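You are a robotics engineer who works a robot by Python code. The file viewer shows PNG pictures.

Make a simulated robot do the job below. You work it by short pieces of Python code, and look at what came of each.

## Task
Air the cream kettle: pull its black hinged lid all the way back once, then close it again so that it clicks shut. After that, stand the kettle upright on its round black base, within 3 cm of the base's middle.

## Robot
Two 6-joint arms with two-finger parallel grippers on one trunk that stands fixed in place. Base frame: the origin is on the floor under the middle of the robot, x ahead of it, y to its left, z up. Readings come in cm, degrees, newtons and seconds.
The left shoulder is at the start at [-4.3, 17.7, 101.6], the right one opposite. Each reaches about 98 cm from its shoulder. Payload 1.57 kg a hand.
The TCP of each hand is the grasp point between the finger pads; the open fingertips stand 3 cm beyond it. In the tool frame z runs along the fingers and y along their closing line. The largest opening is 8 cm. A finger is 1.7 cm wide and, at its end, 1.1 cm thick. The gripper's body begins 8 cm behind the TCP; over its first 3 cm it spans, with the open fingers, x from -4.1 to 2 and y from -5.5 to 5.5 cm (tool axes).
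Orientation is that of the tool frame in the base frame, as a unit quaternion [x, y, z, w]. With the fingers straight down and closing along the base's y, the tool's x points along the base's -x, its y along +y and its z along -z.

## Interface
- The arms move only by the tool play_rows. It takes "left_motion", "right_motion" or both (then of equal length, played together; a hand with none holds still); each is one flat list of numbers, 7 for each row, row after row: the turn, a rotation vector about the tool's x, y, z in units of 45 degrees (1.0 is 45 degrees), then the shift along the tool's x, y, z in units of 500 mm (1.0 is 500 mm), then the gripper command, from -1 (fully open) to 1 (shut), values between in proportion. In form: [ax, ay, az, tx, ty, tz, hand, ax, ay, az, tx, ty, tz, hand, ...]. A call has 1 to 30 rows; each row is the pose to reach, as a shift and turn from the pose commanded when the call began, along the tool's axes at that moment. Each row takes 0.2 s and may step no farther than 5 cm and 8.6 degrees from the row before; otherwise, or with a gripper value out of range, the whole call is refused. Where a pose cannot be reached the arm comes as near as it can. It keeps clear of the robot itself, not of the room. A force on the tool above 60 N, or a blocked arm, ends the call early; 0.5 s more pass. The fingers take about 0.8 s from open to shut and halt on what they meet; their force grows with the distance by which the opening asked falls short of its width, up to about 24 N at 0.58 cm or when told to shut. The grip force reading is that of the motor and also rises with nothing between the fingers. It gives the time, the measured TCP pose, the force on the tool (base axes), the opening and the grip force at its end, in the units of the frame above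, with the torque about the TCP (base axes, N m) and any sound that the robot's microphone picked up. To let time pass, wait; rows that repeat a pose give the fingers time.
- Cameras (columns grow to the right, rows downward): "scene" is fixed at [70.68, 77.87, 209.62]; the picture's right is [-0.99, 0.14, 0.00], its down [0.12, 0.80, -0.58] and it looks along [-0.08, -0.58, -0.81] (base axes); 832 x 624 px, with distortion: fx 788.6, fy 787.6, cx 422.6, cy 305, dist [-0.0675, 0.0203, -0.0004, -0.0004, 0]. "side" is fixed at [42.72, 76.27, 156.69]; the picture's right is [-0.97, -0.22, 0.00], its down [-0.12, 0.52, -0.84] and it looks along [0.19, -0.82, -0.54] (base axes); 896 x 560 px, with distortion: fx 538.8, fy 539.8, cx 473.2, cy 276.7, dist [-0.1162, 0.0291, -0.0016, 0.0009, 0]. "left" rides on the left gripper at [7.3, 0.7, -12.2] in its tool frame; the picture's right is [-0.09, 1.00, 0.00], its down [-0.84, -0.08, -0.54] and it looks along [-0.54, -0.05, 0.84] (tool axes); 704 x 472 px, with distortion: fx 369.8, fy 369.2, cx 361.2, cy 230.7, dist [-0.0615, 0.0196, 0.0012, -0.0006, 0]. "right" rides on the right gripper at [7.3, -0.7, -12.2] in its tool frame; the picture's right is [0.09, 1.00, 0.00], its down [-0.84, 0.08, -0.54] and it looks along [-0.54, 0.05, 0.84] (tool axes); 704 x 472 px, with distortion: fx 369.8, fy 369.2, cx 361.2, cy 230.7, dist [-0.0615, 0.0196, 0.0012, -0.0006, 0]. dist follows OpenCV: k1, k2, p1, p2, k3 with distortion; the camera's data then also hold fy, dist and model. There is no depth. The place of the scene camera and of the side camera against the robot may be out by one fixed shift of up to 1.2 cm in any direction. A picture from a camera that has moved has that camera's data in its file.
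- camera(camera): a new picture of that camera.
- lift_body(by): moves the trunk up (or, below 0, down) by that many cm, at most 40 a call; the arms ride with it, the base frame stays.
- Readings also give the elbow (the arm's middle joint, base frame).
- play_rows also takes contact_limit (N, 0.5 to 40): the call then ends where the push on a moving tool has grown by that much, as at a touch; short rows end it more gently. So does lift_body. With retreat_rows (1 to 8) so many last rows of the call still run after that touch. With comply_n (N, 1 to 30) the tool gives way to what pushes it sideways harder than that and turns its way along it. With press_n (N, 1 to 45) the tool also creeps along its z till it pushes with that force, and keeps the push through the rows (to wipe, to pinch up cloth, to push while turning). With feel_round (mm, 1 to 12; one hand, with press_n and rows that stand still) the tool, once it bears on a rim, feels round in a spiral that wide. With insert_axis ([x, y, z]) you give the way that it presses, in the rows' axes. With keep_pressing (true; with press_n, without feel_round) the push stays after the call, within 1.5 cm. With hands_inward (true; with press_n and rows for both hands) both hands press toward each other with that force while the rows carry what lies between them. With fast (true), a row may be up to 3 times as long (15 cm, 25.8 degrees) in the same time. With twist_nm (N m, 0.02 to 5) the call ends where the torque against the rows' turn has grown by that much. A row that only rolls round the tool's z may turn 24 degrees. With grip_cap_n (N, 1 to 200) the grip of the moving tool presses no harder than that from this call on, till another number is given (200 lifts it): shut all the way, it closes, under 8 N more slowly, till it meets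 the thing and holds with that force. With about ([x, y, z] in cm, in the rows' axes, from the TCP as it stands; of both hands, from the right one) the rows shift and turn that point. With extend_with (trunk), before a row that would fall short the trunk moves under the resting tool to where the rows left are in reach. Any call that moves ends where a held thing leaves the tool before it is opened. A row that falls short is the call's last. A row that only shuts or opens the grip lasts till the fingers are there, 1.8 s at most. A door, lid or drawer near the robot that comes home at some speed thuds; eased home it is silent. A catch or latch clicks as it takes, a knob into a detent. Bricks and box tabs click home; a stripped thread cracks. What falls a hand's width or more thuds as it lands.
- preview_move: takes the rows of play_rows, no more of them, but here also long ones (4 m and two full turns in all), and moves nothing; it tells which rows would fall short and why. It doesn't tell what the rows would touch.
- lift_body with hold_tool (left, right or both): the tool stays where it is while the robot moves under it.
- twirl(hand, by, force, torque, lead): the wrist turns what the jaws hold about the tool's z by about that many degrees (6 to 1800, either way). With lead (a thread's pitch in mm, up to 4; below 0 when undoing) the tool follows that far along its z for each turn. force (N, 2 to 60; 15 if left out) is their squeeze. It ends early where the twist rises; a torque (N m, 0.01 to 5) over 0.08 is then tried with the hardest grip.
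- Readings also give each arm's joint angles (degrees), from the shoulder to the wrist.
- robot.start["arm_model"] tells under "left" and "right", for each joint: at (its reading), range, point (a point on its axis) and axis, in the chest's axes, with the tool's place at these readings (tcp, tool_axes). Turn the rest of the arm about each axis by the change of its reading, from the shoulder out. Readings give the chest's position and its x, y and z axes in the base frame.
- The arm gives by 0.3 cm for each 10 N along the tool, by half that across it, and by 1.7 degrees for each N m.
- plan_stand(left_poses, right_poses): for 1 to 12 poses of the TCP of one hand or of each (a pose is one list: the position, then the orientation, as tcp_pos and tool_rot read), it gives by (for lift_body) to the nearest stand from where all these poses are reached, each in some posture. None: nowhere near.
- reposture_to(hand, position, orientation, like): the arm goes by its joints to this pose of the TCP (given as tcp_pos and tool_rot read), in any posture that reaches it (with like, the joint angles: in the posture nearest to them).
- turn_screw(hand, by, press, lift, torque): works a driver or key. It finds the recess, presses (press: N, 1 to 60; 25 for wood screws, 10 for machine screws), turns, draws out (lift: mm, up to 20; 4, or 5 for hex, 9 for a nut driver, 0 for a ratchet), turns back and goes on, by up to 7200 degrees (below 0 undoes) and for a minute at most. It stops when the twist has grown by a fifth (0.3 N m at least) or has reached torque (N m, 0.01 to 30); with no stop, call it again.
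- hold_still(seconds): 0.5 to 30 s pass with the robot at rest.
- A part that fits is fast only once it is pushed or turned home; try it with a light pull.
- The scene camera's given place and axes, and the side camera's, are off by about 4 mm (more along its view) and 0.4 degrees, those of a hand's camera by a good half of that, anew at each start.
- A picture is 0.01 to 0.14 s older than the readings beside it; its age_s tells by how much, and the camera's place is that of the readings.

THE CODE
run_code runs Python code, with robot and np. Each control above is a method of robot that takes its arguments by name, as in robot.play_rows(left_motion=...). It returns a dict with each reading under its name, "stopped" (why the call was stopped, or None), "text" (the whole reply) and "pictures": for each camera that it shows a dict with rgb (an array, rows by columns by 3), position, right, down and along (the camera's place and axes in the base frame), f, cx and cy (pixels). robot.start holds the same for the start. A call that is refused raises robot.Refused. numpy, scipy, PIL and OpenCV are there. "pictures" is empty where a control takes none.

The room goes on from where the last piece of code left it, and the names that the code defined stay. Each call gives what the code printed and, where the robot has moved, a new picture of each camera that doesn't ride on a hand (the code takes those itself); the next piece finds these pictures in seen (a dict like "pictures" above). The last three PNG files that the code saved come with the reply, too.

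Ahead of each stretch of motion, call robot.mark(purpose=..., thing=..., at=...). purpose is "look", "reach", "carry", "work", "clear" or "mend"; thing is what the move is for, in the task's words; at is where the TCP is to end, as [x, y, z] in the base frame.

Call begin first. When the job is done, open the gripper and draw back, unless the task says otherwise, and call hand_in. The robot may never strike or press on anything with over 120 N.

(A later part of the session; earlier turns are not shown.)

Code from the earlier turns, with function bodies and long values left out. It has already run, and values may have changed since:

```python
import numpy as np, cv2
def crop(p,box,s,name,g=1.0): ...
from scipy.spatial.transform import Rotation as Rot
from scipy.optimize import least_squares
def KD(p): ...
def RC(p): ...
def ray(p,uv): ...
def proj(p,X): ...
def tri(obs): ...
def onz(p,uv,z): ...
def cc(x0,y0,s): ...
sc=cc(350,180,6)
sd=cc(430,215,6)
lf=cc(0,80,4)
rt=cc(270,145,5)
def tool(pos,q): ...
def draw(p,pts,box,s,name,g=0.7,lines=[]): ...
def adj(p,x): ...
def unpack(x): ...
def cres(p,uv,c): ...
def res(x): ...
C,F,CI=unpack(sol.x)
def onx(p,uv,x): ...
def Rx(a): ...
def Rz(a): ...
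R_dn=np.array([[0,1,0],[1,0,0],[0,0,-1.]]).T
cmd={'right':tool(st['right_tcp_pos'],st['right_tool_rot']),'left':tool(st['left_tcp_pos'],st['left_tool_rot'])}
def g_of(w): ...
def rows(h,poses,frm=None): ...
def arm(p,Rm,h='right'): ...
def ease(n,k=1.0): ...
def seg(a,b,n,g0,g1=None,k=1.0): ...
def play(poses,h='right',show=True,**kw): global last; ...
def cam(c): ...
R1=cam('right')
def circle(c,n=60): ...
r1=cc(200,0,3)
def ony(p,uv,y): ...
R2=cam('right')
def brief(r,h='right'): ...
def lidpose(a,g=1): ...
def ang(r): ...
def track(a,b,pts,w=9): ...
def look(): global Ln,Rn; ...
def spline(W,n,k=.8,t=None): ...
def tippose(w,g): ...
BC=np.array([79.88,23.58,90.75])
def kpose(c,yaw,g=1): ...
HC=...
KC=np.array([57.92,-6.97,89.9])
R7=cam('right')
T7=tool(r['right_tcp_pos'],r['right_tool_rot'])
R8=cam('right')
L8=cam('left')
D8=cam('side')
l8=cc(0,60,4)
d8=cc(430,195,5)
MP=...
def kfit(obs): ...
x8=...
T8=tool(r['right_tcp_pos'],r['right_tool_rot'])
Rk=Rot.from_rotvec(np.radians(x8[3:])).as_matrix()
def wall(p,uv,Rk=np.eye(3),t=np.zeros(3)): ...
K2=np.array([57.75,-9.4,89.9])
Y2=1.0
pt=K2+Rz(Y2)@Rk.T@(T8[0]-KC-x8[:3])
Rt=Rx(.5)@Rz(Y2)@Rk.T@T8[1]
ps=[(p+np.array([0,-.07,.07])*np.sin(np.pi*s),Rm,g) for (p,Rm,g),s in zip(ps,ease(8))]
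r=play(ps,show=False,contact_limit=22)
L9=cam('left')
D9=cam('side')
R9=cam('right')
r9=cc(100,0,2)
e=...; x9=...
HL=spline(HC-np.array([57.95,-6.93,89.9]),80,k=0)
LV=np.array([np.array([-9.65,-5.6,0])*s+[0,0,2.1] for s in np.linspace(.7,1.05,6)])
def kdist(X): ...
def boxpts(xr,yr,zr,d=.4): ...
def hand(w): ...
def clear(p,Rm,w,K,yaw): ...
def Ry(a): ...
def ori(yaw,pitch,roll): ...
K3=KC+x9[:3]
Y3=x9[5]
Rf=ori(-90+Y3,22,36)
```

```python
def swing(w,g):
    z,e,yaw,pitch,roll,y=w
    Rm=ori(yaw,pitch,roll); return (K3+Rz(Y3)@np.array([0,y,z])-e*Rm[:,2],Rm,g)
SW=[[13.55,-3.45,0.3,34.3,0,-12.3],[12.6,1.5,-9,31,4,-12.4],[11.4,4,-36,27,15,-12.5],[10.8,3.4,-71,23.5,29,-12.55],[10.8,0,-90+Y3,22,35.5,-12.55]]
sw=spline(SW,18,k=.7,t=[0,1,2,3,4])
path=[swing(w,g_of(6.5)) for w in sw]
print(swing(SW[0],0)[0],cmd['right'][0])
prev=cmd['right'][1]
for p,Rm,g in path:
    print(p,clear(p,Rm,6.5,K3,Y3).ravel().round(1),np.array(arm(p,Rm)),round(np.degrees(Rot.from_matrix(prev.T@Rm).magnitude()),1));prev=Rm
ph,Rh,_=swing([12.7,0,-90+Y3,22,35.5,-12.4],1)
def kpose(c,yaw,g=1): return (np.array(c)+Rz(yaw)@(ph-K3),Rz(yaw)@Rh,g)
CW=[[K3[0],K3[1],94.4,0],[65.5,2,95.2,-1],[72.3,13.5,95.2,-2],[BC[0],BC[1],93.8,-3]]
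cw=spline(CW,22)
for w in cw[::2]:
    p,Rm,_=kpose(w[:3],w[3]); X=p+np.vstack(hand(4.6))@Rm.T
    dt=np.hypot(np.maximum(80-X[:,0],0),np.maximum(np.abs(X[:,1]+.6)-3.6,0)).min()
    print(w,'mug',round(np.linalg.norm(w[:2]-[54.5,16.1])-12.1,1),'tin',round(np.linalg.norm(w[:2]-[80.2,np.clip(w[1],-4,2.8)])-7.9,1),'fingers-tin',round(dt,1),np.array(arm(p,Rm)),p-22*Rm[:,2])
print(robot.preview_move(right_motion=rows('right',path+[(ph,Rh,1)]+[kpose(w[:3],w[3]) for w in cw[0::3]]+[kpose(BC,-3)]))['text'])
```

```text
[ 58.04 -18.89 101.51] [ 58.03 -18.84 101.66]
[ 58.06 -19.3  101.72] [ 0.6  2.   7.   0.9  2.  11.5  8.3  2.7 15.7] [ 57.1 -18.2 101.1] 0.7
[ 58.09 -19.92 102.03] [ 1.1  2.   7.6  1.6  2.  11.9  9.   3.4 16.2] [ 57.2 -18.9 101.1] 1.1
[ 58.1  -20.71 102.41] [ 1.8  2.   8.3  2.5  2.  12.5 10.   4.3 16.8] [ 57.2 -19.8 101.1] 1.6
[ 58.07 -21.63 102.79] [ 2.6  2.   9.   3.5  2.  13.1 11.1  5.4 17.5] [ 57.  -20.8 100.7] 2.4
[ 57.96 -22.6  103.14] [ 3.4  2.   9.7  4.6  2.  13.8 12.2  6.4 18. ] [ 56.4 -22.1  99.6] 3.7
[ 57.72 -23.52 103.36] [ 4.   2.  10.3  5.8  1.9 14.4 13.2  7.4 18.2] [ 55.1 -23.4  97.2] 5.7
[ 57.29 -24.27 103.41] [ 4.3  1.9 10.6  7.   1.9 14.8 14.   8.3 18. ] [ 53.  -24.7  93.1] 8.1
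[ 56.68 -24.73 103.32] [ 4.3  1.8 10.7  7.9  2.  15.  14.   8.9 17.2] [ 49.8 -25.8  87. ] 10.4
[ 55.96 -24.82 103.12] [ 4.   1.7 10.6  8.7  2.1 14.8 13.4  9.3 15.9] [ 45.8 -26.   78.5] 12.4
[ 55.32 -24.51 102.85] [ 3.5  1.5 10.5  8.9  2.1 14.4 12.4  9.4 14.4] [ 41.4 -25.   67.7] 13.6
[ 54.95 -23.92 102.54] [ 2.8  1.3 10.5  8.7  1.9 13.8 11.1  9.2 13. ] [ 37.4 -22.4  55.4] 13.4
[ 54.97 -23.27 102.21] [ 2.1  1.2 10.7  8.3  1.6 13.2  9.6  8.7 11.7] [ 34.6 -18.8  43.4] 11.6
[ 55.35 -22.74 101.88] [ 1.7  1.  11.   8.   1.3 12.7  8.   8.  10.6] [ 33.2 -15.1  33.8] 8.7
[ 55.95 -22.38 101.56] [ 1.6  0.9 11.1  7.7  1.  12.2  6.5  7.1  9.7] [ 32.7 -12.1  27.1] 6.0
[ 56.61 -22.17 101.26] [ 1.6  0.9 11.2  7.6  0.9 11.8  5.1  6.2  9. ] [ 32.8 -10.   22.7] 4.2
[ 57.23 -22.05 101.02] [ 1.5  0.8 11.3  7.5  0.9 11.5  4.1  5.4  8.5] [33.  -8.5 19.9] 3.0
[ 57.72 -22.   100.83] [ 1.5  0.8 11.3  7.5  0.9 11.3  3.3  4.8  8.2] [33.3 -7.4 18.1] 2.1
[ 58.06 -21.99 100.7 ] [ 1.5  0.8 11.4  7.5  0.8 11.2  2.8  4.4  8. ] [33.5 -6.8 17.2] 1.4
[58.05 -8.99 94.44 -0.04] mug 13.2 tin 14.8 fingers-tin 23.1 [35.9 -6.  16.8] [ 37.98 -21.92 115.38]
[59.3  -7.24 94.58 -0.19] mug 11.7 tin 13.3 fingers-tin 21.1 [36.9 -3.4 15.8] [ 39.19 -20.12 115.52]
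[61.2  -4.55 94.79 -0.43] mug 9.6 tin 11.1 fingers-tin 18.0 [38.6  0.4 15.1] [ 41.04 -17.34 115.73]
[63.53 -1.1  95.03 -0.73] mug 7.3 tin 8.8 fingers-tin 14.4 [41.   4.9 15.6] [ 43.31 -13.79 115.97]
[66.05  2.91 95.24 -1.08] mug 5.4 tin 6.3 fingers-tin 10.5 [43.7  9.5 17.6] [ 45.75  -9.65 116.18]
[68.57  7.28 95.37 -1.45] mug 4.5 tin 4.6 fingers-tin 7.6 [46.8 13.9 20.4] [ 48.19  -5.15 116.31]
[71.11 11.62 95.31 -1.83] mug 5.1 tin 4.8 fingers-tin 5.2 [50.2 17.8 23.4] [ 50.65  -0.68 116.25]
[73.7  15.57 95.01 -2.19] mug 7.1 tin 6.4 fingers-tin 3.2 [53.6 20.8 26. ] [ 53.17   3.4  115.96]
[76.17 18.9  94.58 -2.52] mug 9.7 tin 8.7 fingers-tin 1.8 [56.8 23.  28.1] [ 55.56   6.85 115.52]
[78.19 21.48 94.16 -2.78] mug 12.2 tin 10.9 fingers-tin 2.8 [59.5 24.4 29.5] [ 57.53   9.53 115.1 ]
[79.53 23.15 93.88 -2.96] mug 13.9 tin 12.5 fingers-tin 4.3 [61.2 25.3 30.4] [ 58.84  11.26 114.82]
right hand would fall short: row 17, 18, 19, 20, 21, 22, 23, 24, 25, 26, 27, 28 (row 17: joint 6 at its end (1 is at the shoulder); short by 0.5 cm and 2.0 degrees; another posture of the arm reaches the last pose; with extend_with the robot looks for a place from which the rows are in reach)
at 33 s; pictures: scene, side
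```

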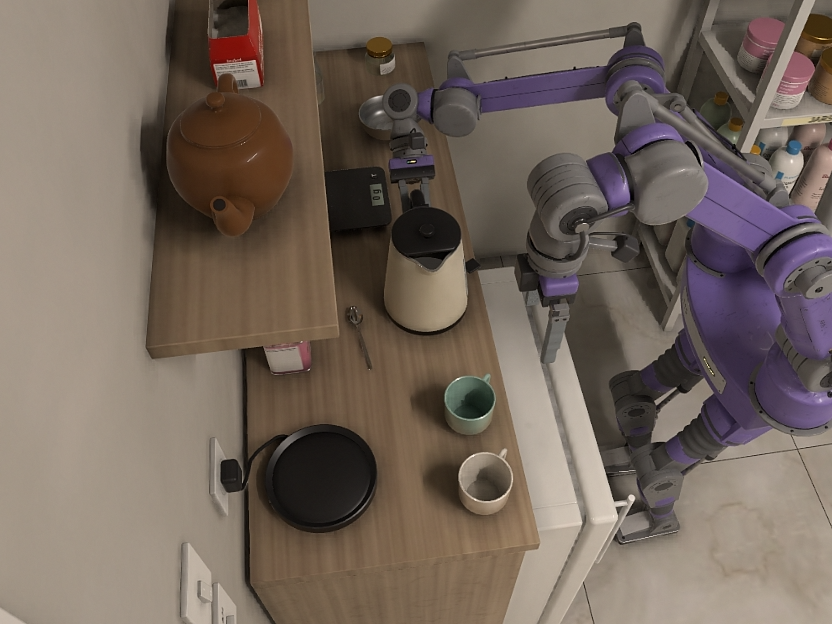

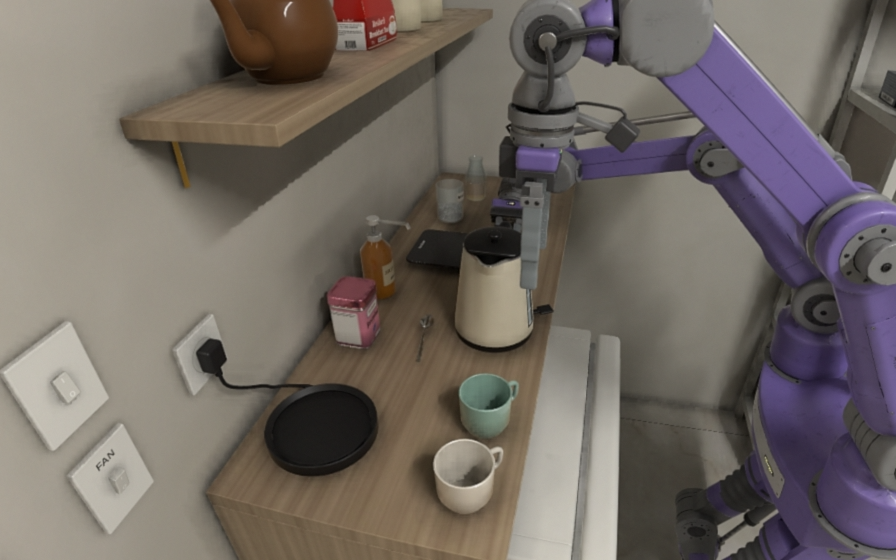

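```python
RL=35.5-180
SW=[[13.55,-3.45,0.3,34.3,0,-12.3],[13.0,3.5,-6,33,-12,-12.4],[12,7.2,-28,30,-50,-12.5],[11.2,7.6,-60,25.5,-103,-12.55],[10.8,5.0,-90+Y3,22,RL,-12.55]]
sw=spline(SW,28,k=.45,t=[0,1,2.05,3.45,4.65])
path=[swing(w,g_of(6.5)) for w in sw]
prev=cmd['right'][1]
for p,Rm,g in path:
    print(p,clear(p,Rm,6.5,K3,Y3).ravel().round(1),np.array(arm(p,Rm)),round(np.degrees(Rot.from_matrix(prev.T@Rm).magnitude()),1),round((p+np.vstack(hand(6.5))@Rm.T)[:,2].min(),1));prev=Rm
pin=swing([10.8,0,-90+Y3,22,RL,-12.55],g_of(6.5))
print('in',clear(*pin[:2],6.5,K3,Y3).ravel().round(1),(pin[0]+np.vstack(hand(6.5))@pin[1].T)[:,2].min())
ph,Rh,_=swing([12.7,0,-90+Y3,22,RL,-12.4],1)
CW=[[K3[0],K3[1],94.4,0],[65,2,95.2,-1],[71.5,14,95.2,-3],[BC[0],BC[1],93.8,-5]]
cw=spline(CW,22)
for w in cw[::2]:
    p,Rm,_=kpose(w[:3],w[3]); X=p+np.vstack(hand(4.6))@Rm.T
    dt=np.hypot(np.maximum(80-X[:,0],0),np.maximum(np.abs(X[:,1]+.6)-3.6,0)).min()
    print(w,'mug',round(np.linalg.norm(w[:2]-[54.5,16.1])-12.1,1),'tin',round(np.linalg.norm(w[:2]-[80.2,np.clip(w[1],-4,2.8)])-7.9,1),'fingers-tin',round(dt,1),np.array(arm(p,Rm)),X[:,2].min().round(1))
print(robot.preview_move(right_motion=rows('right',path[1::2]+[pin,(ph,Rh,1)]+[kpose(w[:3],w[3]) for w in cw[0::3]]+[kpose(BC,-5)]))['text'])
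print('fridge top',tri([(C['scene'],(515,267)),(C['right'],(312,84)),(C['side'],(590,330))]))
```

```text
[ 58.05 -19.52 101.9 ] [ 0.9  2.   7.3  1.1  2.  11.7  8.5  3.  16. ] [ 57.3 -18.3 101.3] 0.6 99.5
[ 58.06 -20.25 102.34] [ 1.6  2.   8.   1.8  2.  12.2  9.3  3.8 16.8] [ 57.5 -19.  101.7] 0.6 99.9
[ 58.06 -21.06 102.82] [ 2.4  2.   8.7  2.6  2.  12.9 10.2  4.8 17.6] [ 57.8 -19.8 102. ] 0.8 100.3
[ 58.05 -21.92 103.32] [ 3.3  2.   9.5  3.5  2.  13.5 11.1  5.8 18.5] [ 58.  -20.6 102.2] 1.1 100.7
[ 58.01 -22.82 103.83] [ 4.2  2.  10.3  4.4  2.  14.3 12.1  6.8 19.4] [ 58.1 -21.5 102.3] 1.5 101.1
[ 57.93 -23.72 104.31] [ 5.1  1.9 11.1  5.3  1.9 15.1 13.1  7.9 20.2] [ 58.1 -22.5 102.1] 2.1 101.4
[ 57.79 -24.6  104.73] [ 6.   2.  11.7  6.1  1.8 15.9 14.   8.8 21. ] [ 57.8 -23.5 101.5] 2.9 101.7
[ 57.55 -25.39 105.07] [ 6.8  2.3 12.3  6.9  1.7 16.6 14.9  9.7 21.5] [ 57.2 -24.6 100.3] 4.0 101.7
[ 57.19 -26.09 105.31] [ 7.5  2.6 12.6  7.6  1.7 17.2 15.7 10.5 21.8] [ 56.2 -25.6  98.5] 5.0 101.7
[ 56.72 -26.66 105.46] [ 8.1  3.1 12.8  8.1  1.8 17.7 16.4 11.2 21.9] [ 54.8 -26.7  96.2] 5.9 101.5
[ 56.16 -27.08 105.53] [ 8.6  3.5 12.8  8.5  1.8 18.  17.  11.7 21.7] [ 53.1 -27.6  93.4] 6.6 101.2
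[ 55.54 -27.35 105.53] [ 9.   3.9 12.7  8.8  1.9 18.1 17.5 12.2 21.3] [ 51.1 -28.4  90.1] 7.1 100.8
[ 54.91 -27.47 105.48] [ 9.2  4.2 12.5  8.9  2.  18.  17.4 12.5 20.8] [ 49.  -29.   86.5] 7.2 100.5
[ 54.29 -27.46 105.39] [ 9.4  4.4 12.3  8.8  2.  17.8 17.2 12.7 20.2] [ 46.9 -29.3  82.7] 7.1 100.2
[ 53.71 -27.32 105.28] [ 9.5  4.6 12.1  8.6  2.1 17.5 16.9 12.9 19.6] [ 44.8 -29.4  78.7] 7.0 100.0
[ 53.2  -27.06 105.13] [ 9.5  4.7 11.9  8.3  2.  17.  16.5 12.9 19. ] [ 42.7 -29.1  74.5] 6.9 99.8
[ 52.77 -26.71 104.96] [ 9.4  4.7 11.7  7.8  2.  16.5 15.9 12.9 18.4] [ 40.6 -28.5  69.9] 6.7 99.7
[ 52.44 -26.27 104.76] [ 9.3  4.6 11.5  7.3  1.9 16.  15.3 12.8 17.7] [ 38.7 -27.6  65.1] 6.6 99.5
[ 52.21 -25.78 104.54] [ 9.1  4.5 11.4  6.7  1.7 15.4 14.6 12.6 17. ] [ 36.9 -26.3  59.9] 6.4 99.2
[ 52.1  -25.26 104.3 ] [ 8.9  4.3 11.3  6.1  1.5 14.8 13.8 12.3 16.3] [ 35.2 -24.7  54.6] 6.2 99.0
[ 52.08 -24.72 104.05] [ 8.7  4.  11.3  5.4  1.2 14.2 12.9 12.  15.1] [ 33.8 -22.8  49. ] 5.9 98.8
[ 52.16 -24.2  103.8 ] [ 8.5  3.7 11.3  4.7  0.9 13.6 12.  11.6 13.9] [ 32.6 -20.6  43.4] 5.7 98.7
[ 52.3  -23.72 103.55] [ 8.3  3.4 11.3  4.1  0.8 13.1 11.1 11.2 12.8] [ 31.6 -18.3  37.9] 5.4 98.6
[ 52.5  -23.28 103.32] [ 8.1  3.2 11.4  3.5  0.8 12.6 10.2 10.8 11.8] [ 30.9 -15.9  32.6] 5.0 98.5
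[ 52.73 -22.9  103.1 ] [ 8.   2.9 11.3  3.   0.8 12.2  9.4 10.3 11. ] [ 30.3 -13.6  27.8] 4.7 98.4
[ 52.97 -22.58 102.9 ] [ 8.   2.7 11.3  2.6  0.8 11.9  8.6  9.9 10.2] [ 30.  -11.5  23.7] 4.3 98.4
[ 53.21 -22.32 102.72] [ 7.9  2.5 11.2  2.2  0.9 11.6  7.9  9.6  9.5] [29.8 -9.6 20.3] 3.8 97.9
[ 53.43 -22.11 102.57] [ 7.9  2.3 11.2  2.   0.9 11.4  7.2  9.2  8.9] [29.7 -7.9 17.7] 3.3 97.5
in [ 7.5  0.8 11.2  1.5  0.8 11.4  3.4  4.2  4.4] 95.65706966934934
[58.04 -8.98 94.44 -0.03] mug 13.2 tin 14.8 fingers-tin 23.1 [35.9 -6.  16.8] 102.1
[59.25 -7.2  94.58 -0.15] mug 11.7 tin 13.3 fingers-tin 21.1 [36.9 -3.3 15.8] 102.2
[61.09 -4.45 94.79 -0.35] mug 9.5 tin 11.2 fingers-tin 18.1 [38.6  0.5 15.1] 102.5
[63.32 -0.92 95.04 -0.67] mug 7.1 tin 9.0 fingers-tin 14.4 [40.8  5.1 15.7] 102.7
[65.65  3.23 95.26 -1.16] mug 4.9 tin 6.7 fingers-tin 10.8 [43.4 10.  17.8] 102.9
[67.95  7.75 95.37 -1.86] mug 3.7 tin 5.3 fingers-tin 8.3 [46.3 14.8 21.2] 103.0
[70.35 12.19 95.3  -2.65] mug 4.2 tin 5.7 fingers-tin 6.1 [49.6 19.  24.9] 103.0
[73.01 16.08 95.01 -3.41] mug 6.4 tin 7.2 fingers-tin 4.3 [53.1 22.  28. ] 102.7
[75.7  19.24 94.57 -4.07] mug 9.3 tin 9.1 fingers-tin 2.7 [56.5 24.  30.2] 102.2
[77.97 21.64 94.16 -4.58] mug 12.0 tin 11.1 fingers-tin 2.9 [59.3 25.3 31.7] 101.8
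[79.49 23.18 93.87 -4.91] mug 13.9 tin 12.5 fingers-tin 4.4 [61.2 26.  32.7] 101.5
every row is in reach
fridge top (array([ 38.33, -18.94,  84.92]), [array([ 0.04,  0.03, -0.04]), array([-0.27,  0.05, -0.06]), array([ 0.22, -0.08,  0.1 ])])
at 33 s; pictures: scene, side
```

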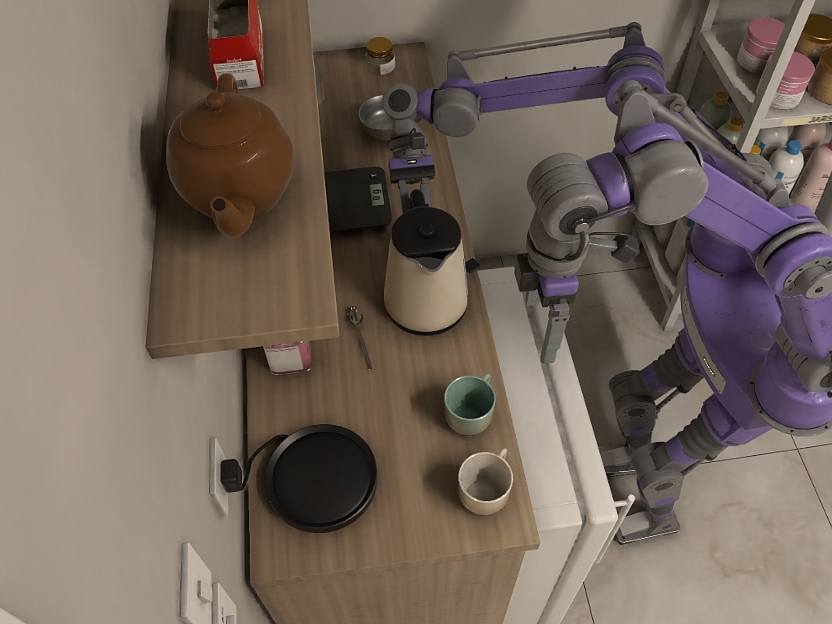

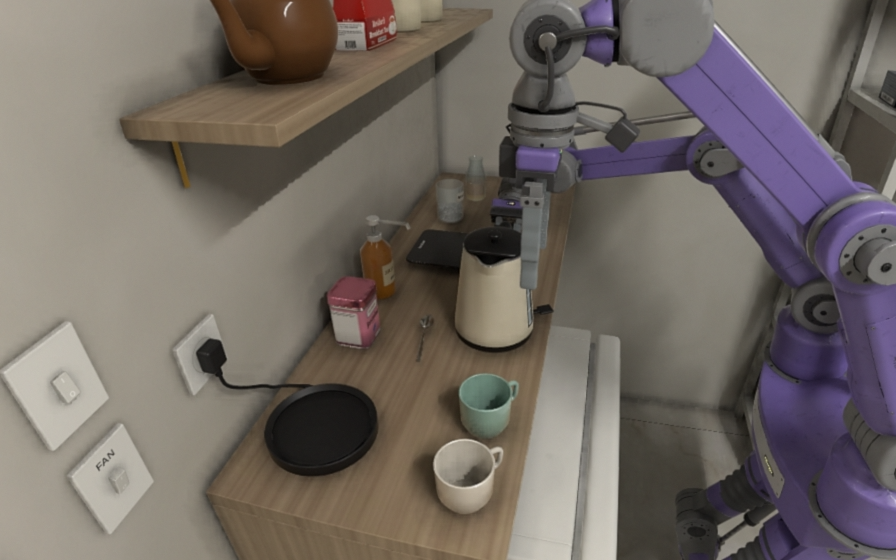

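```python
SW=[[13.55,-3.45,0.3,34.3,0,-12.3],[12.8,3.5,-6,33,-12,-12.4],[11.6,7.2,-28,30,-50,-12.5],[10.8,7.9,-60,25.5,-103,-12.55],[10.7,5.8,-90+Y3,22,RL,-12.55]]
sw=spline(SW,26,k=.45,t=[0,.85,1.9,3.3,4.5])
path=[swing(w,g_of(6.5)) for w in sw]
print([round(clear(p,Rm,6.5,K3,Y3).min(),1).item() for p,Rm,g in path])
robot.mark(purpose='mend',thing="cream kettle's handle: grip it anew through its loop",at=[float(v) for v in ph])
r=play([(*cmd['right'],g_of(6.5))],show=False);print(r['right_finger_gap'],r['right_ft_force'],r['stopped'])
assert r['right_finger_gap']>6
r=play(path,show=False);brief(r);print(cmd['right'][0])
R10=cam('right');L10=cam('left')
print(track(L9,L10,[l8(234,757),l8(293,186),l8(335,385)]))
T=tool(r['right_tcp_pos'],r['right_tool_rot']);w=r['right_finger_gap']/2
tips=[T[0]+T[1]@np.array([x,y,3]) for x in (-.85,.85) for y in (-w,w)]
draw(R10,tips,(0,0,704,472),2,'c1.png',0.7,[K3+HL@Rz(Y3).T])
```

```text
[1.0, 1.9, 2.0, 2.0, 1.9, 1.8, 1.7, 1.7, 1.8, 1.8, 1.8, 1.9, 1.9, 1.9, 1.9, 1.9, 1.9, 1.8, 1.6, 1.4, 1.3, 1.3, 1.3, 1.3, 1.3, 1.3]
6.54 [0.9, -0.1, 0.0] None
t: 39.7
right_tcp_pos: [52.69, -22.2, 102.87]
right_tool_rot: [0.241, 0.793, 0.176, 0.532]
right_ft_force: [-0.7, -0.2, 0.1]
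right_ft_torque: [0.0, -0.02, 0.02]
right_finger_gap: 6.54
right_grip_force: 0.2
right_joint angles: [8.1, 2.5, 0.0, 130.4, 31.1, 17.7, 2.7]
right_elbow: [1.19, -17.83, 135.34]
stopped: None
[ 52.68 -22.13 102.77]
[[-0.8   0.5 ]
 [ 1.3   0.05]
 [-0.23  0.6 ]]
at 40 s; pictures: scene, side, c1.png
```

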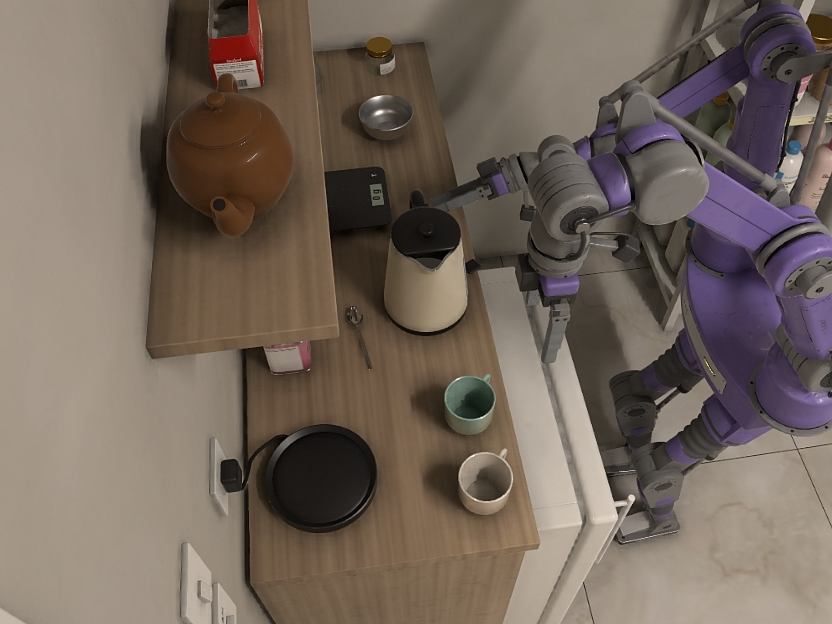

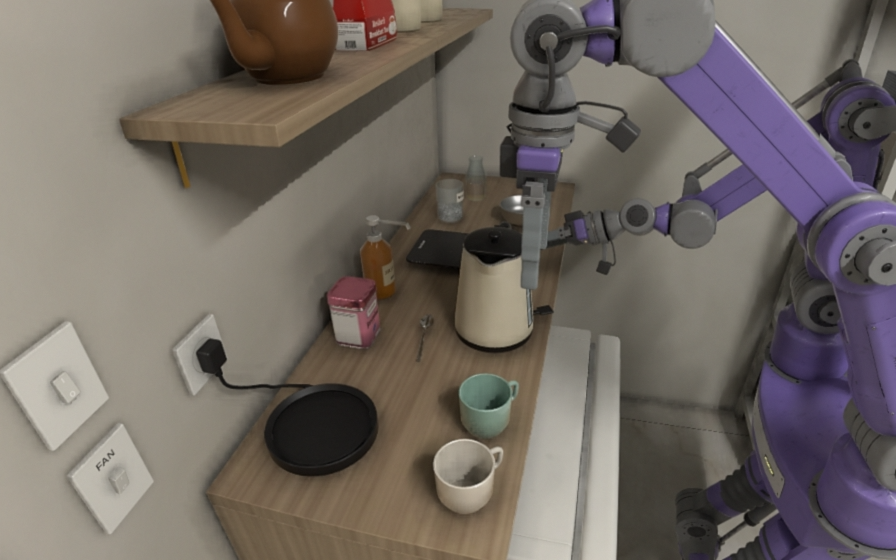

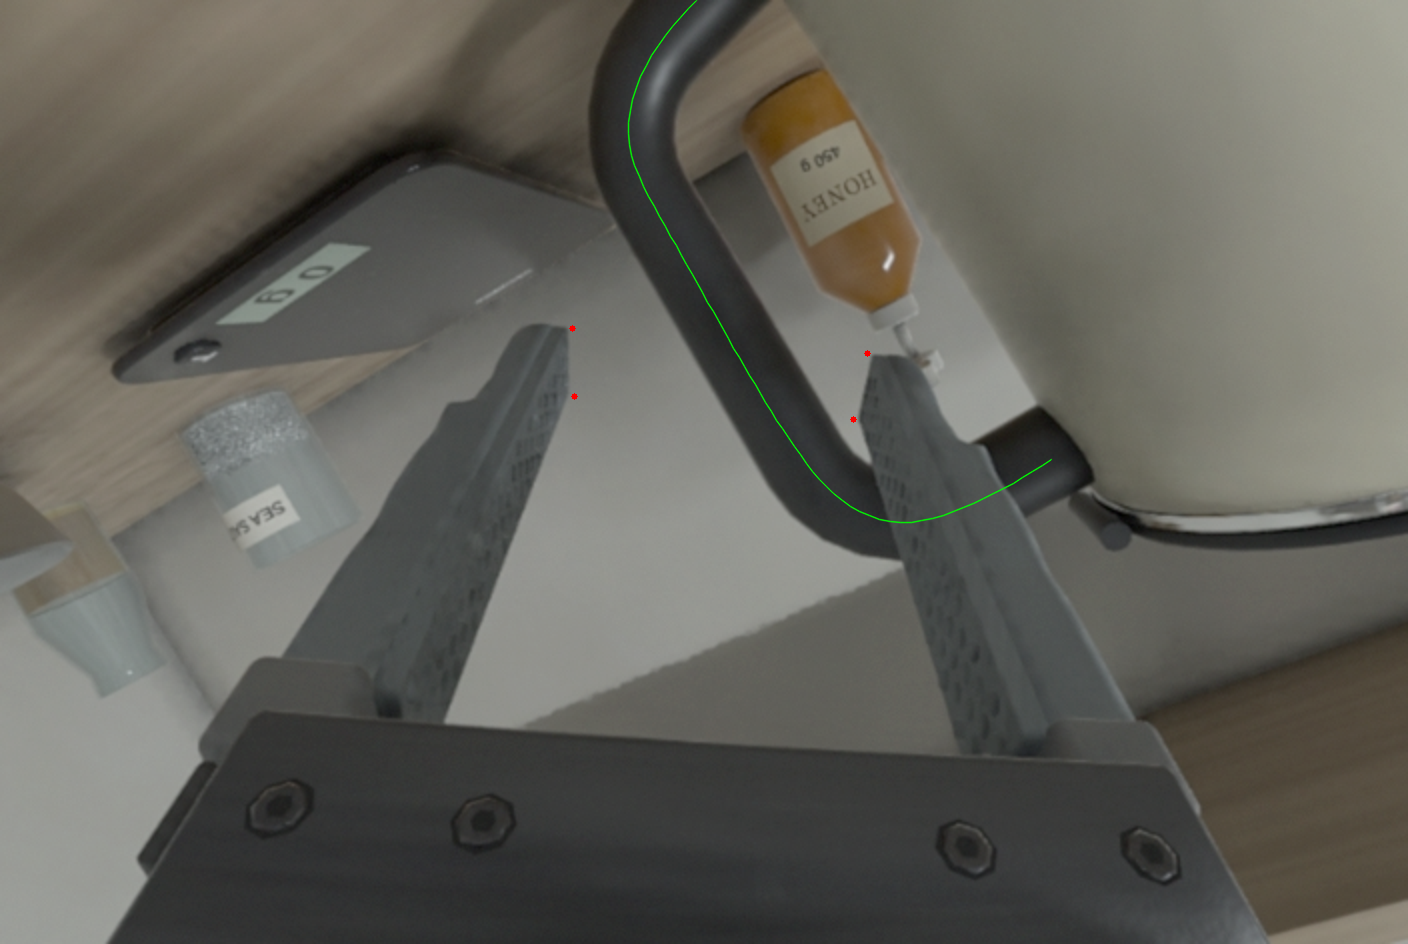

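```python
pts={'knob':l8(234,757),'lever':l8(293,186),'gTR':l8(346,399),'gTL':l8(265,390),'gBR':l8(546,237),'chord':l8(473,815)}
dd=track(L9,L10,list(pts.values()),w=6)
x10,e=kfit([(k,L10,np.array(v)+d) for (k,v),d in zip(pts.items(),dd)]+[('h-',R10,(1116/2-.5,536/2-.5))])
print(dd,x10,e)
pin=swing([10.9,0.3,-90+Y3,22,RL,-12.55],g_of(6.5))
ph,Rh,_=swing([12.6,-0.2,-90+Y3,22,RL,-12.4],1)
pp=spline([cmd['right'][0],swing([10.75,3,-90+Y3,22,RL,-12.55],0)[0],swing([11.3,0.6,-90+Y3,22,RL,-12.52],0)[0],ph],10,k=.5)
gs=[6.5]*4+[5.4]*6
ps=[(p,Rh,g_of(w)) for p,w in zip(pp,gs)]
print([clear(p,Rh,w,K3,Y3)[:2,1].round(2).tolist() for p,w in zip(pp,gs)])
robot.mark(purpose='reach',thing="cream kettle's handle, one finger through its loop",at=[float(v) for v in ph])
r=play(ps,show=False,contact_limit=6);brief(r)
if not r['stopped']:
    r=play([(ph,Rh,1)],show=False);brief(r)
R11=cam('right');L11=cam('left');T11=tool(r['right_tcp_pos'],r['right_tool_rot'])
print(track(L10,L11,list(pts.values()),w=6))
draw(R11,[],(0,0,704,472),2,'c1.png',0.7,[K3+HL@Rz(Y3).T])
crop(L11,(0,60,260,340),4,'c3.png',0.6)
```

```text
[[-0.82  0.5 ]
 [ 4.65  3.22]
 [-0.28  0.53]
 [ 0.08  0.42]
 [ 0.5   0.18]
 [-0.51  0.07]] [ 0.15 -2.    0.14  1.04 -0.96  2.63] [-0.81 -0.2  -1.6  -0.25 -0.31 -0.3  -0.04  0.84  1.34  0.67 -0.38 -0.04
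  0.39 -0.93]
[[2.62, 1.12], [2.21, 0.91], [1.75, 0.8], [1.28, 0.8], [0.47, 0.37], [0.41, 0.36], [0.41, 0.34], [0.37, 0.33], [0.35, 0.3], [0.31, 0.25]]
t: 42.7
right_tcp_pos: [58.43, -21.66, 102.43]
right_tool_rot: [0.242, 0.793, 0.176, 0.531]
right_ft_force: [-0.3, -0.4, 0.6]
right_ft_torque: [0.02, 0.05, -0.01]
right_finger_gap: 5.42
right_grip_force: 0.0
right_joint angles: [6.5, 10.6, 0.0, 128.3, 26.5, 17.0, 7.6]
right_elbow: [5.63, -18.45, 134.07]
stopped: None
t: 43.8
right_tcp_pos: [58.35, -21.86, 102.45]
right_tool_rot: [0.235, 0.795, 0.167, 0.534]
right_ft_force: [-1.1, 0.8, -0.2]
right_mean force: [0.41, 0.15, 0.26]
right_ft_torque: [-0.74, 0.05, -0.04]
right_finger_gap: 4.1
right_grip_force: 22.0
right_joint angles: [6.4, 10.6, 0.0, 128.4, 24.7, 16.7, 8.1]
right_elbow: [5.63, -18.45, 134.07]
stopped: None
[[-3.75  0.59]
 [ 1.39  1.46]
 [-2.25  0.22]
 [-1.9   0.11]
 [-0.74  0.07]
 [-3.46  1.26]]
at 44 s; pictures: scene, side, c1.png, c3.png
```

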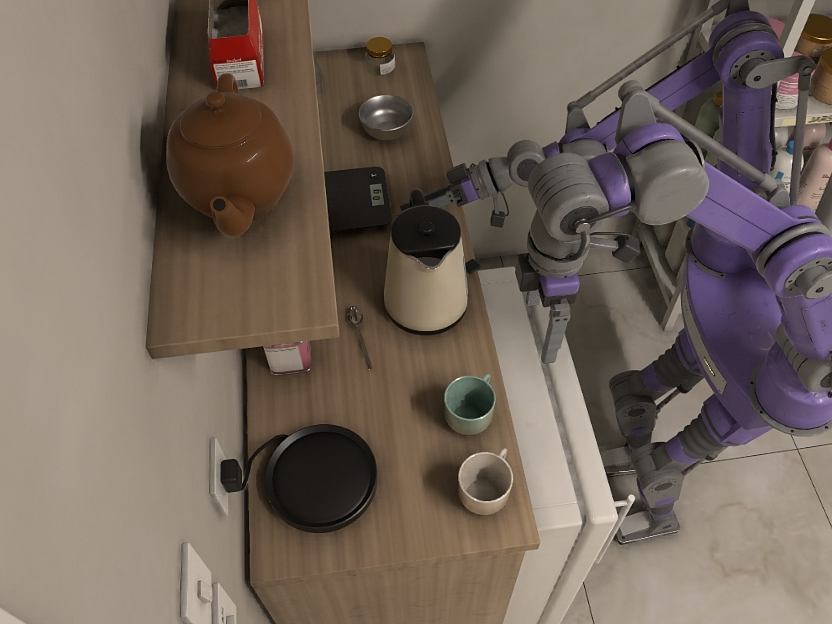

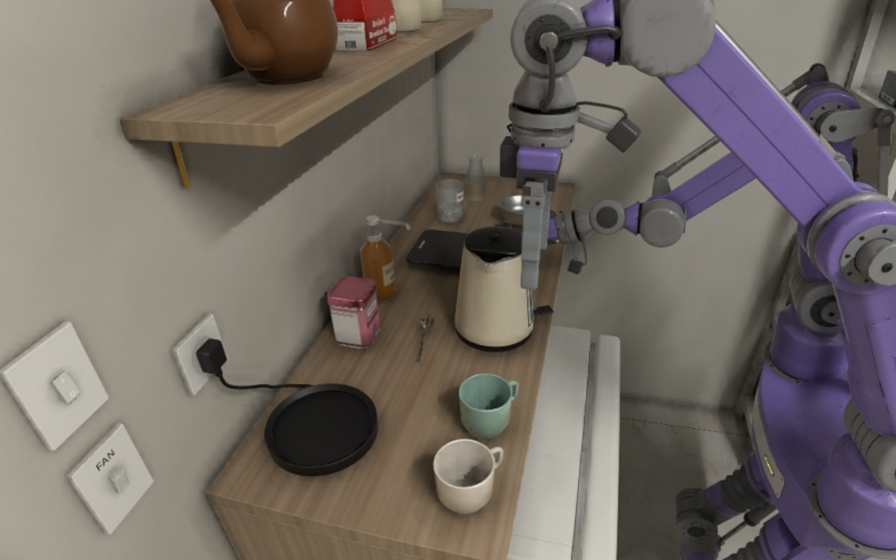

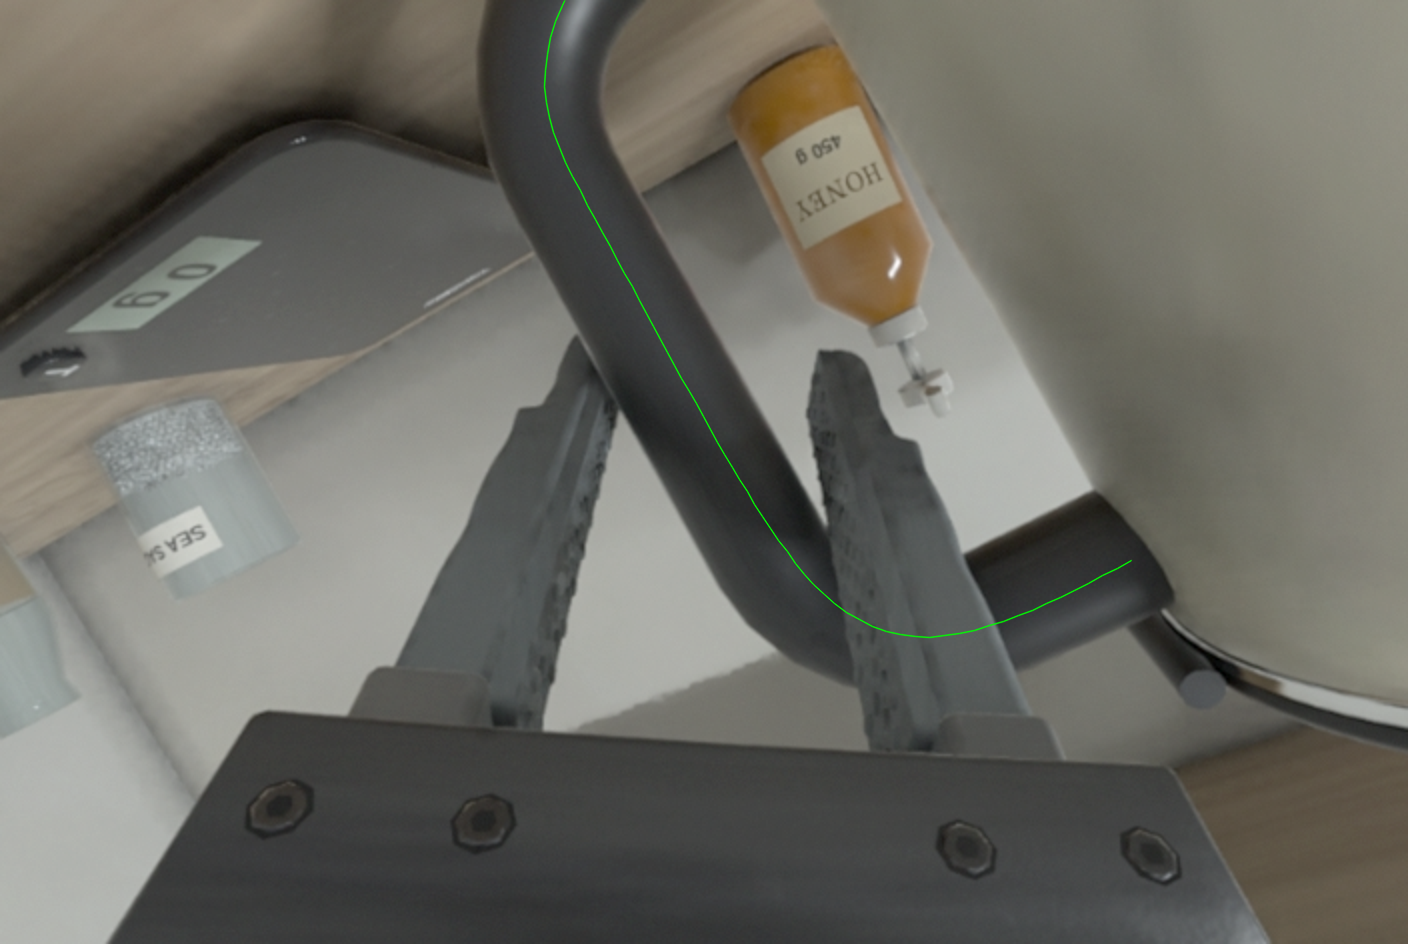

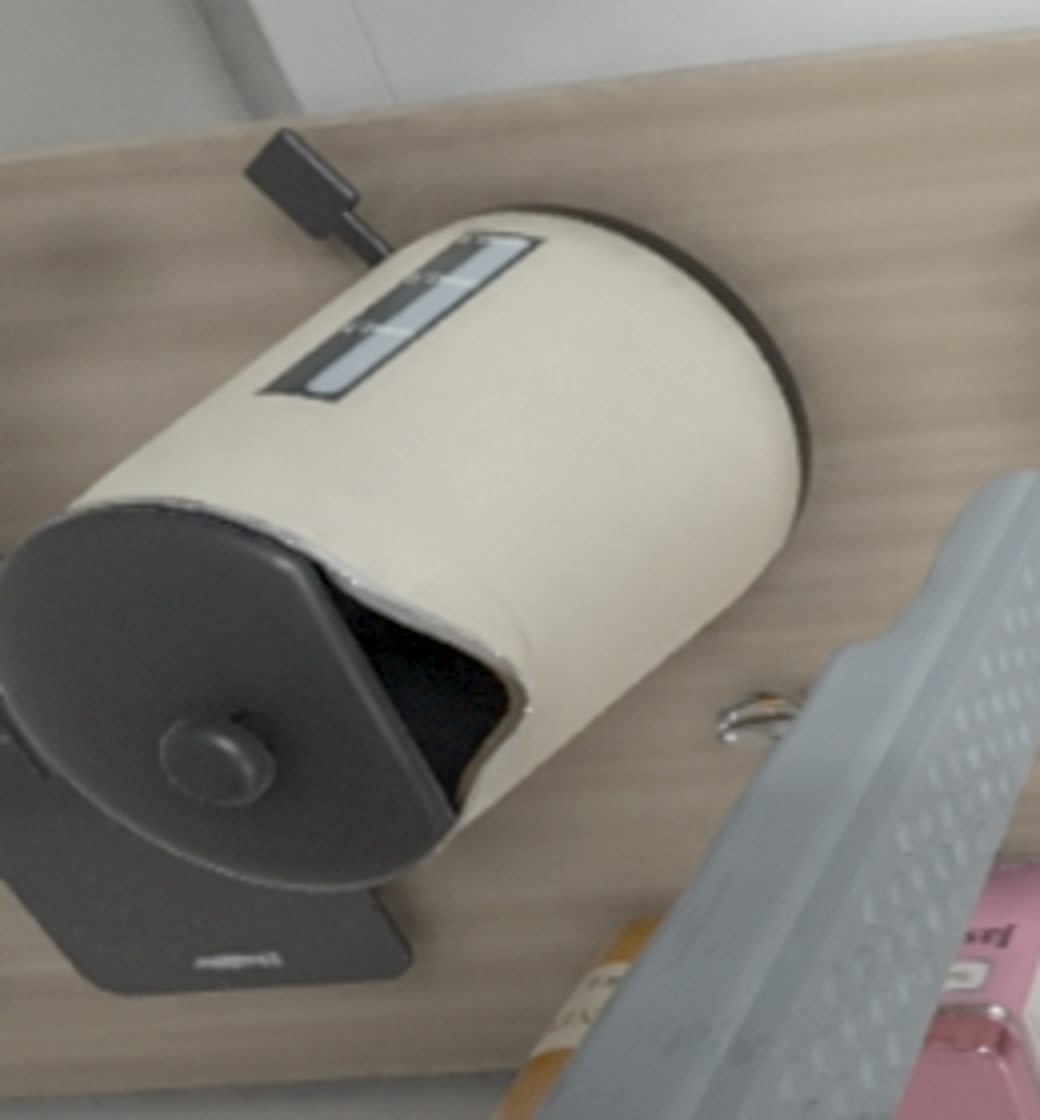

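```python
robot.mark(purpose='carry',thing="cream kettle, onto its round black base",at=[float(v) for v in kpose(BC,-5)[0]])
r=play(seg((ph,Rh),(ph+[0.3,0.5,4.6],Rx(1.0)@Rh),8,1),show=False);brief(r)
R12=cam('right');L12=cam('left');D12=cam('side');T12=tool(r['right_tcp_pos'],r['right_tool_rot'])
print(track(R11,R12,[(601,344),(550,246),(585,300)],w=6))
draw(R12,[],(0,0,704,472),2,'c1.png',0.7)
crop(D12,(430,195,570,375),5,'c2.png',0.6)
crop(L12,(0,60,260,340),4,'c3.png',0.6)
```

```text
t: 46.6
right_tcp_pos: [58.68, -21.34, 107.1]
right_tool_rot: [0.243, 0.792, 0.185, 0.529]
right_ft_force: [-0.2, -0.3, -14.0]
right_ft_torque: [-1.47, -0.11, 0.01]
right_finger_gap: 4.17
right_grip_force: 22.8
right_joint angles: [6.2, 5.3, 0.0, 119.3, 28.6, 17.0, 6.3]
right_elbow: [2.77, -18.11, 135.37]
stopped: None
[[  40.74   38.99]
 [-135.98   34.26]
 [   1.47   -4.41]]
at 47 s; pictures: scene, side, c1.png, c2.png, c3.png
```

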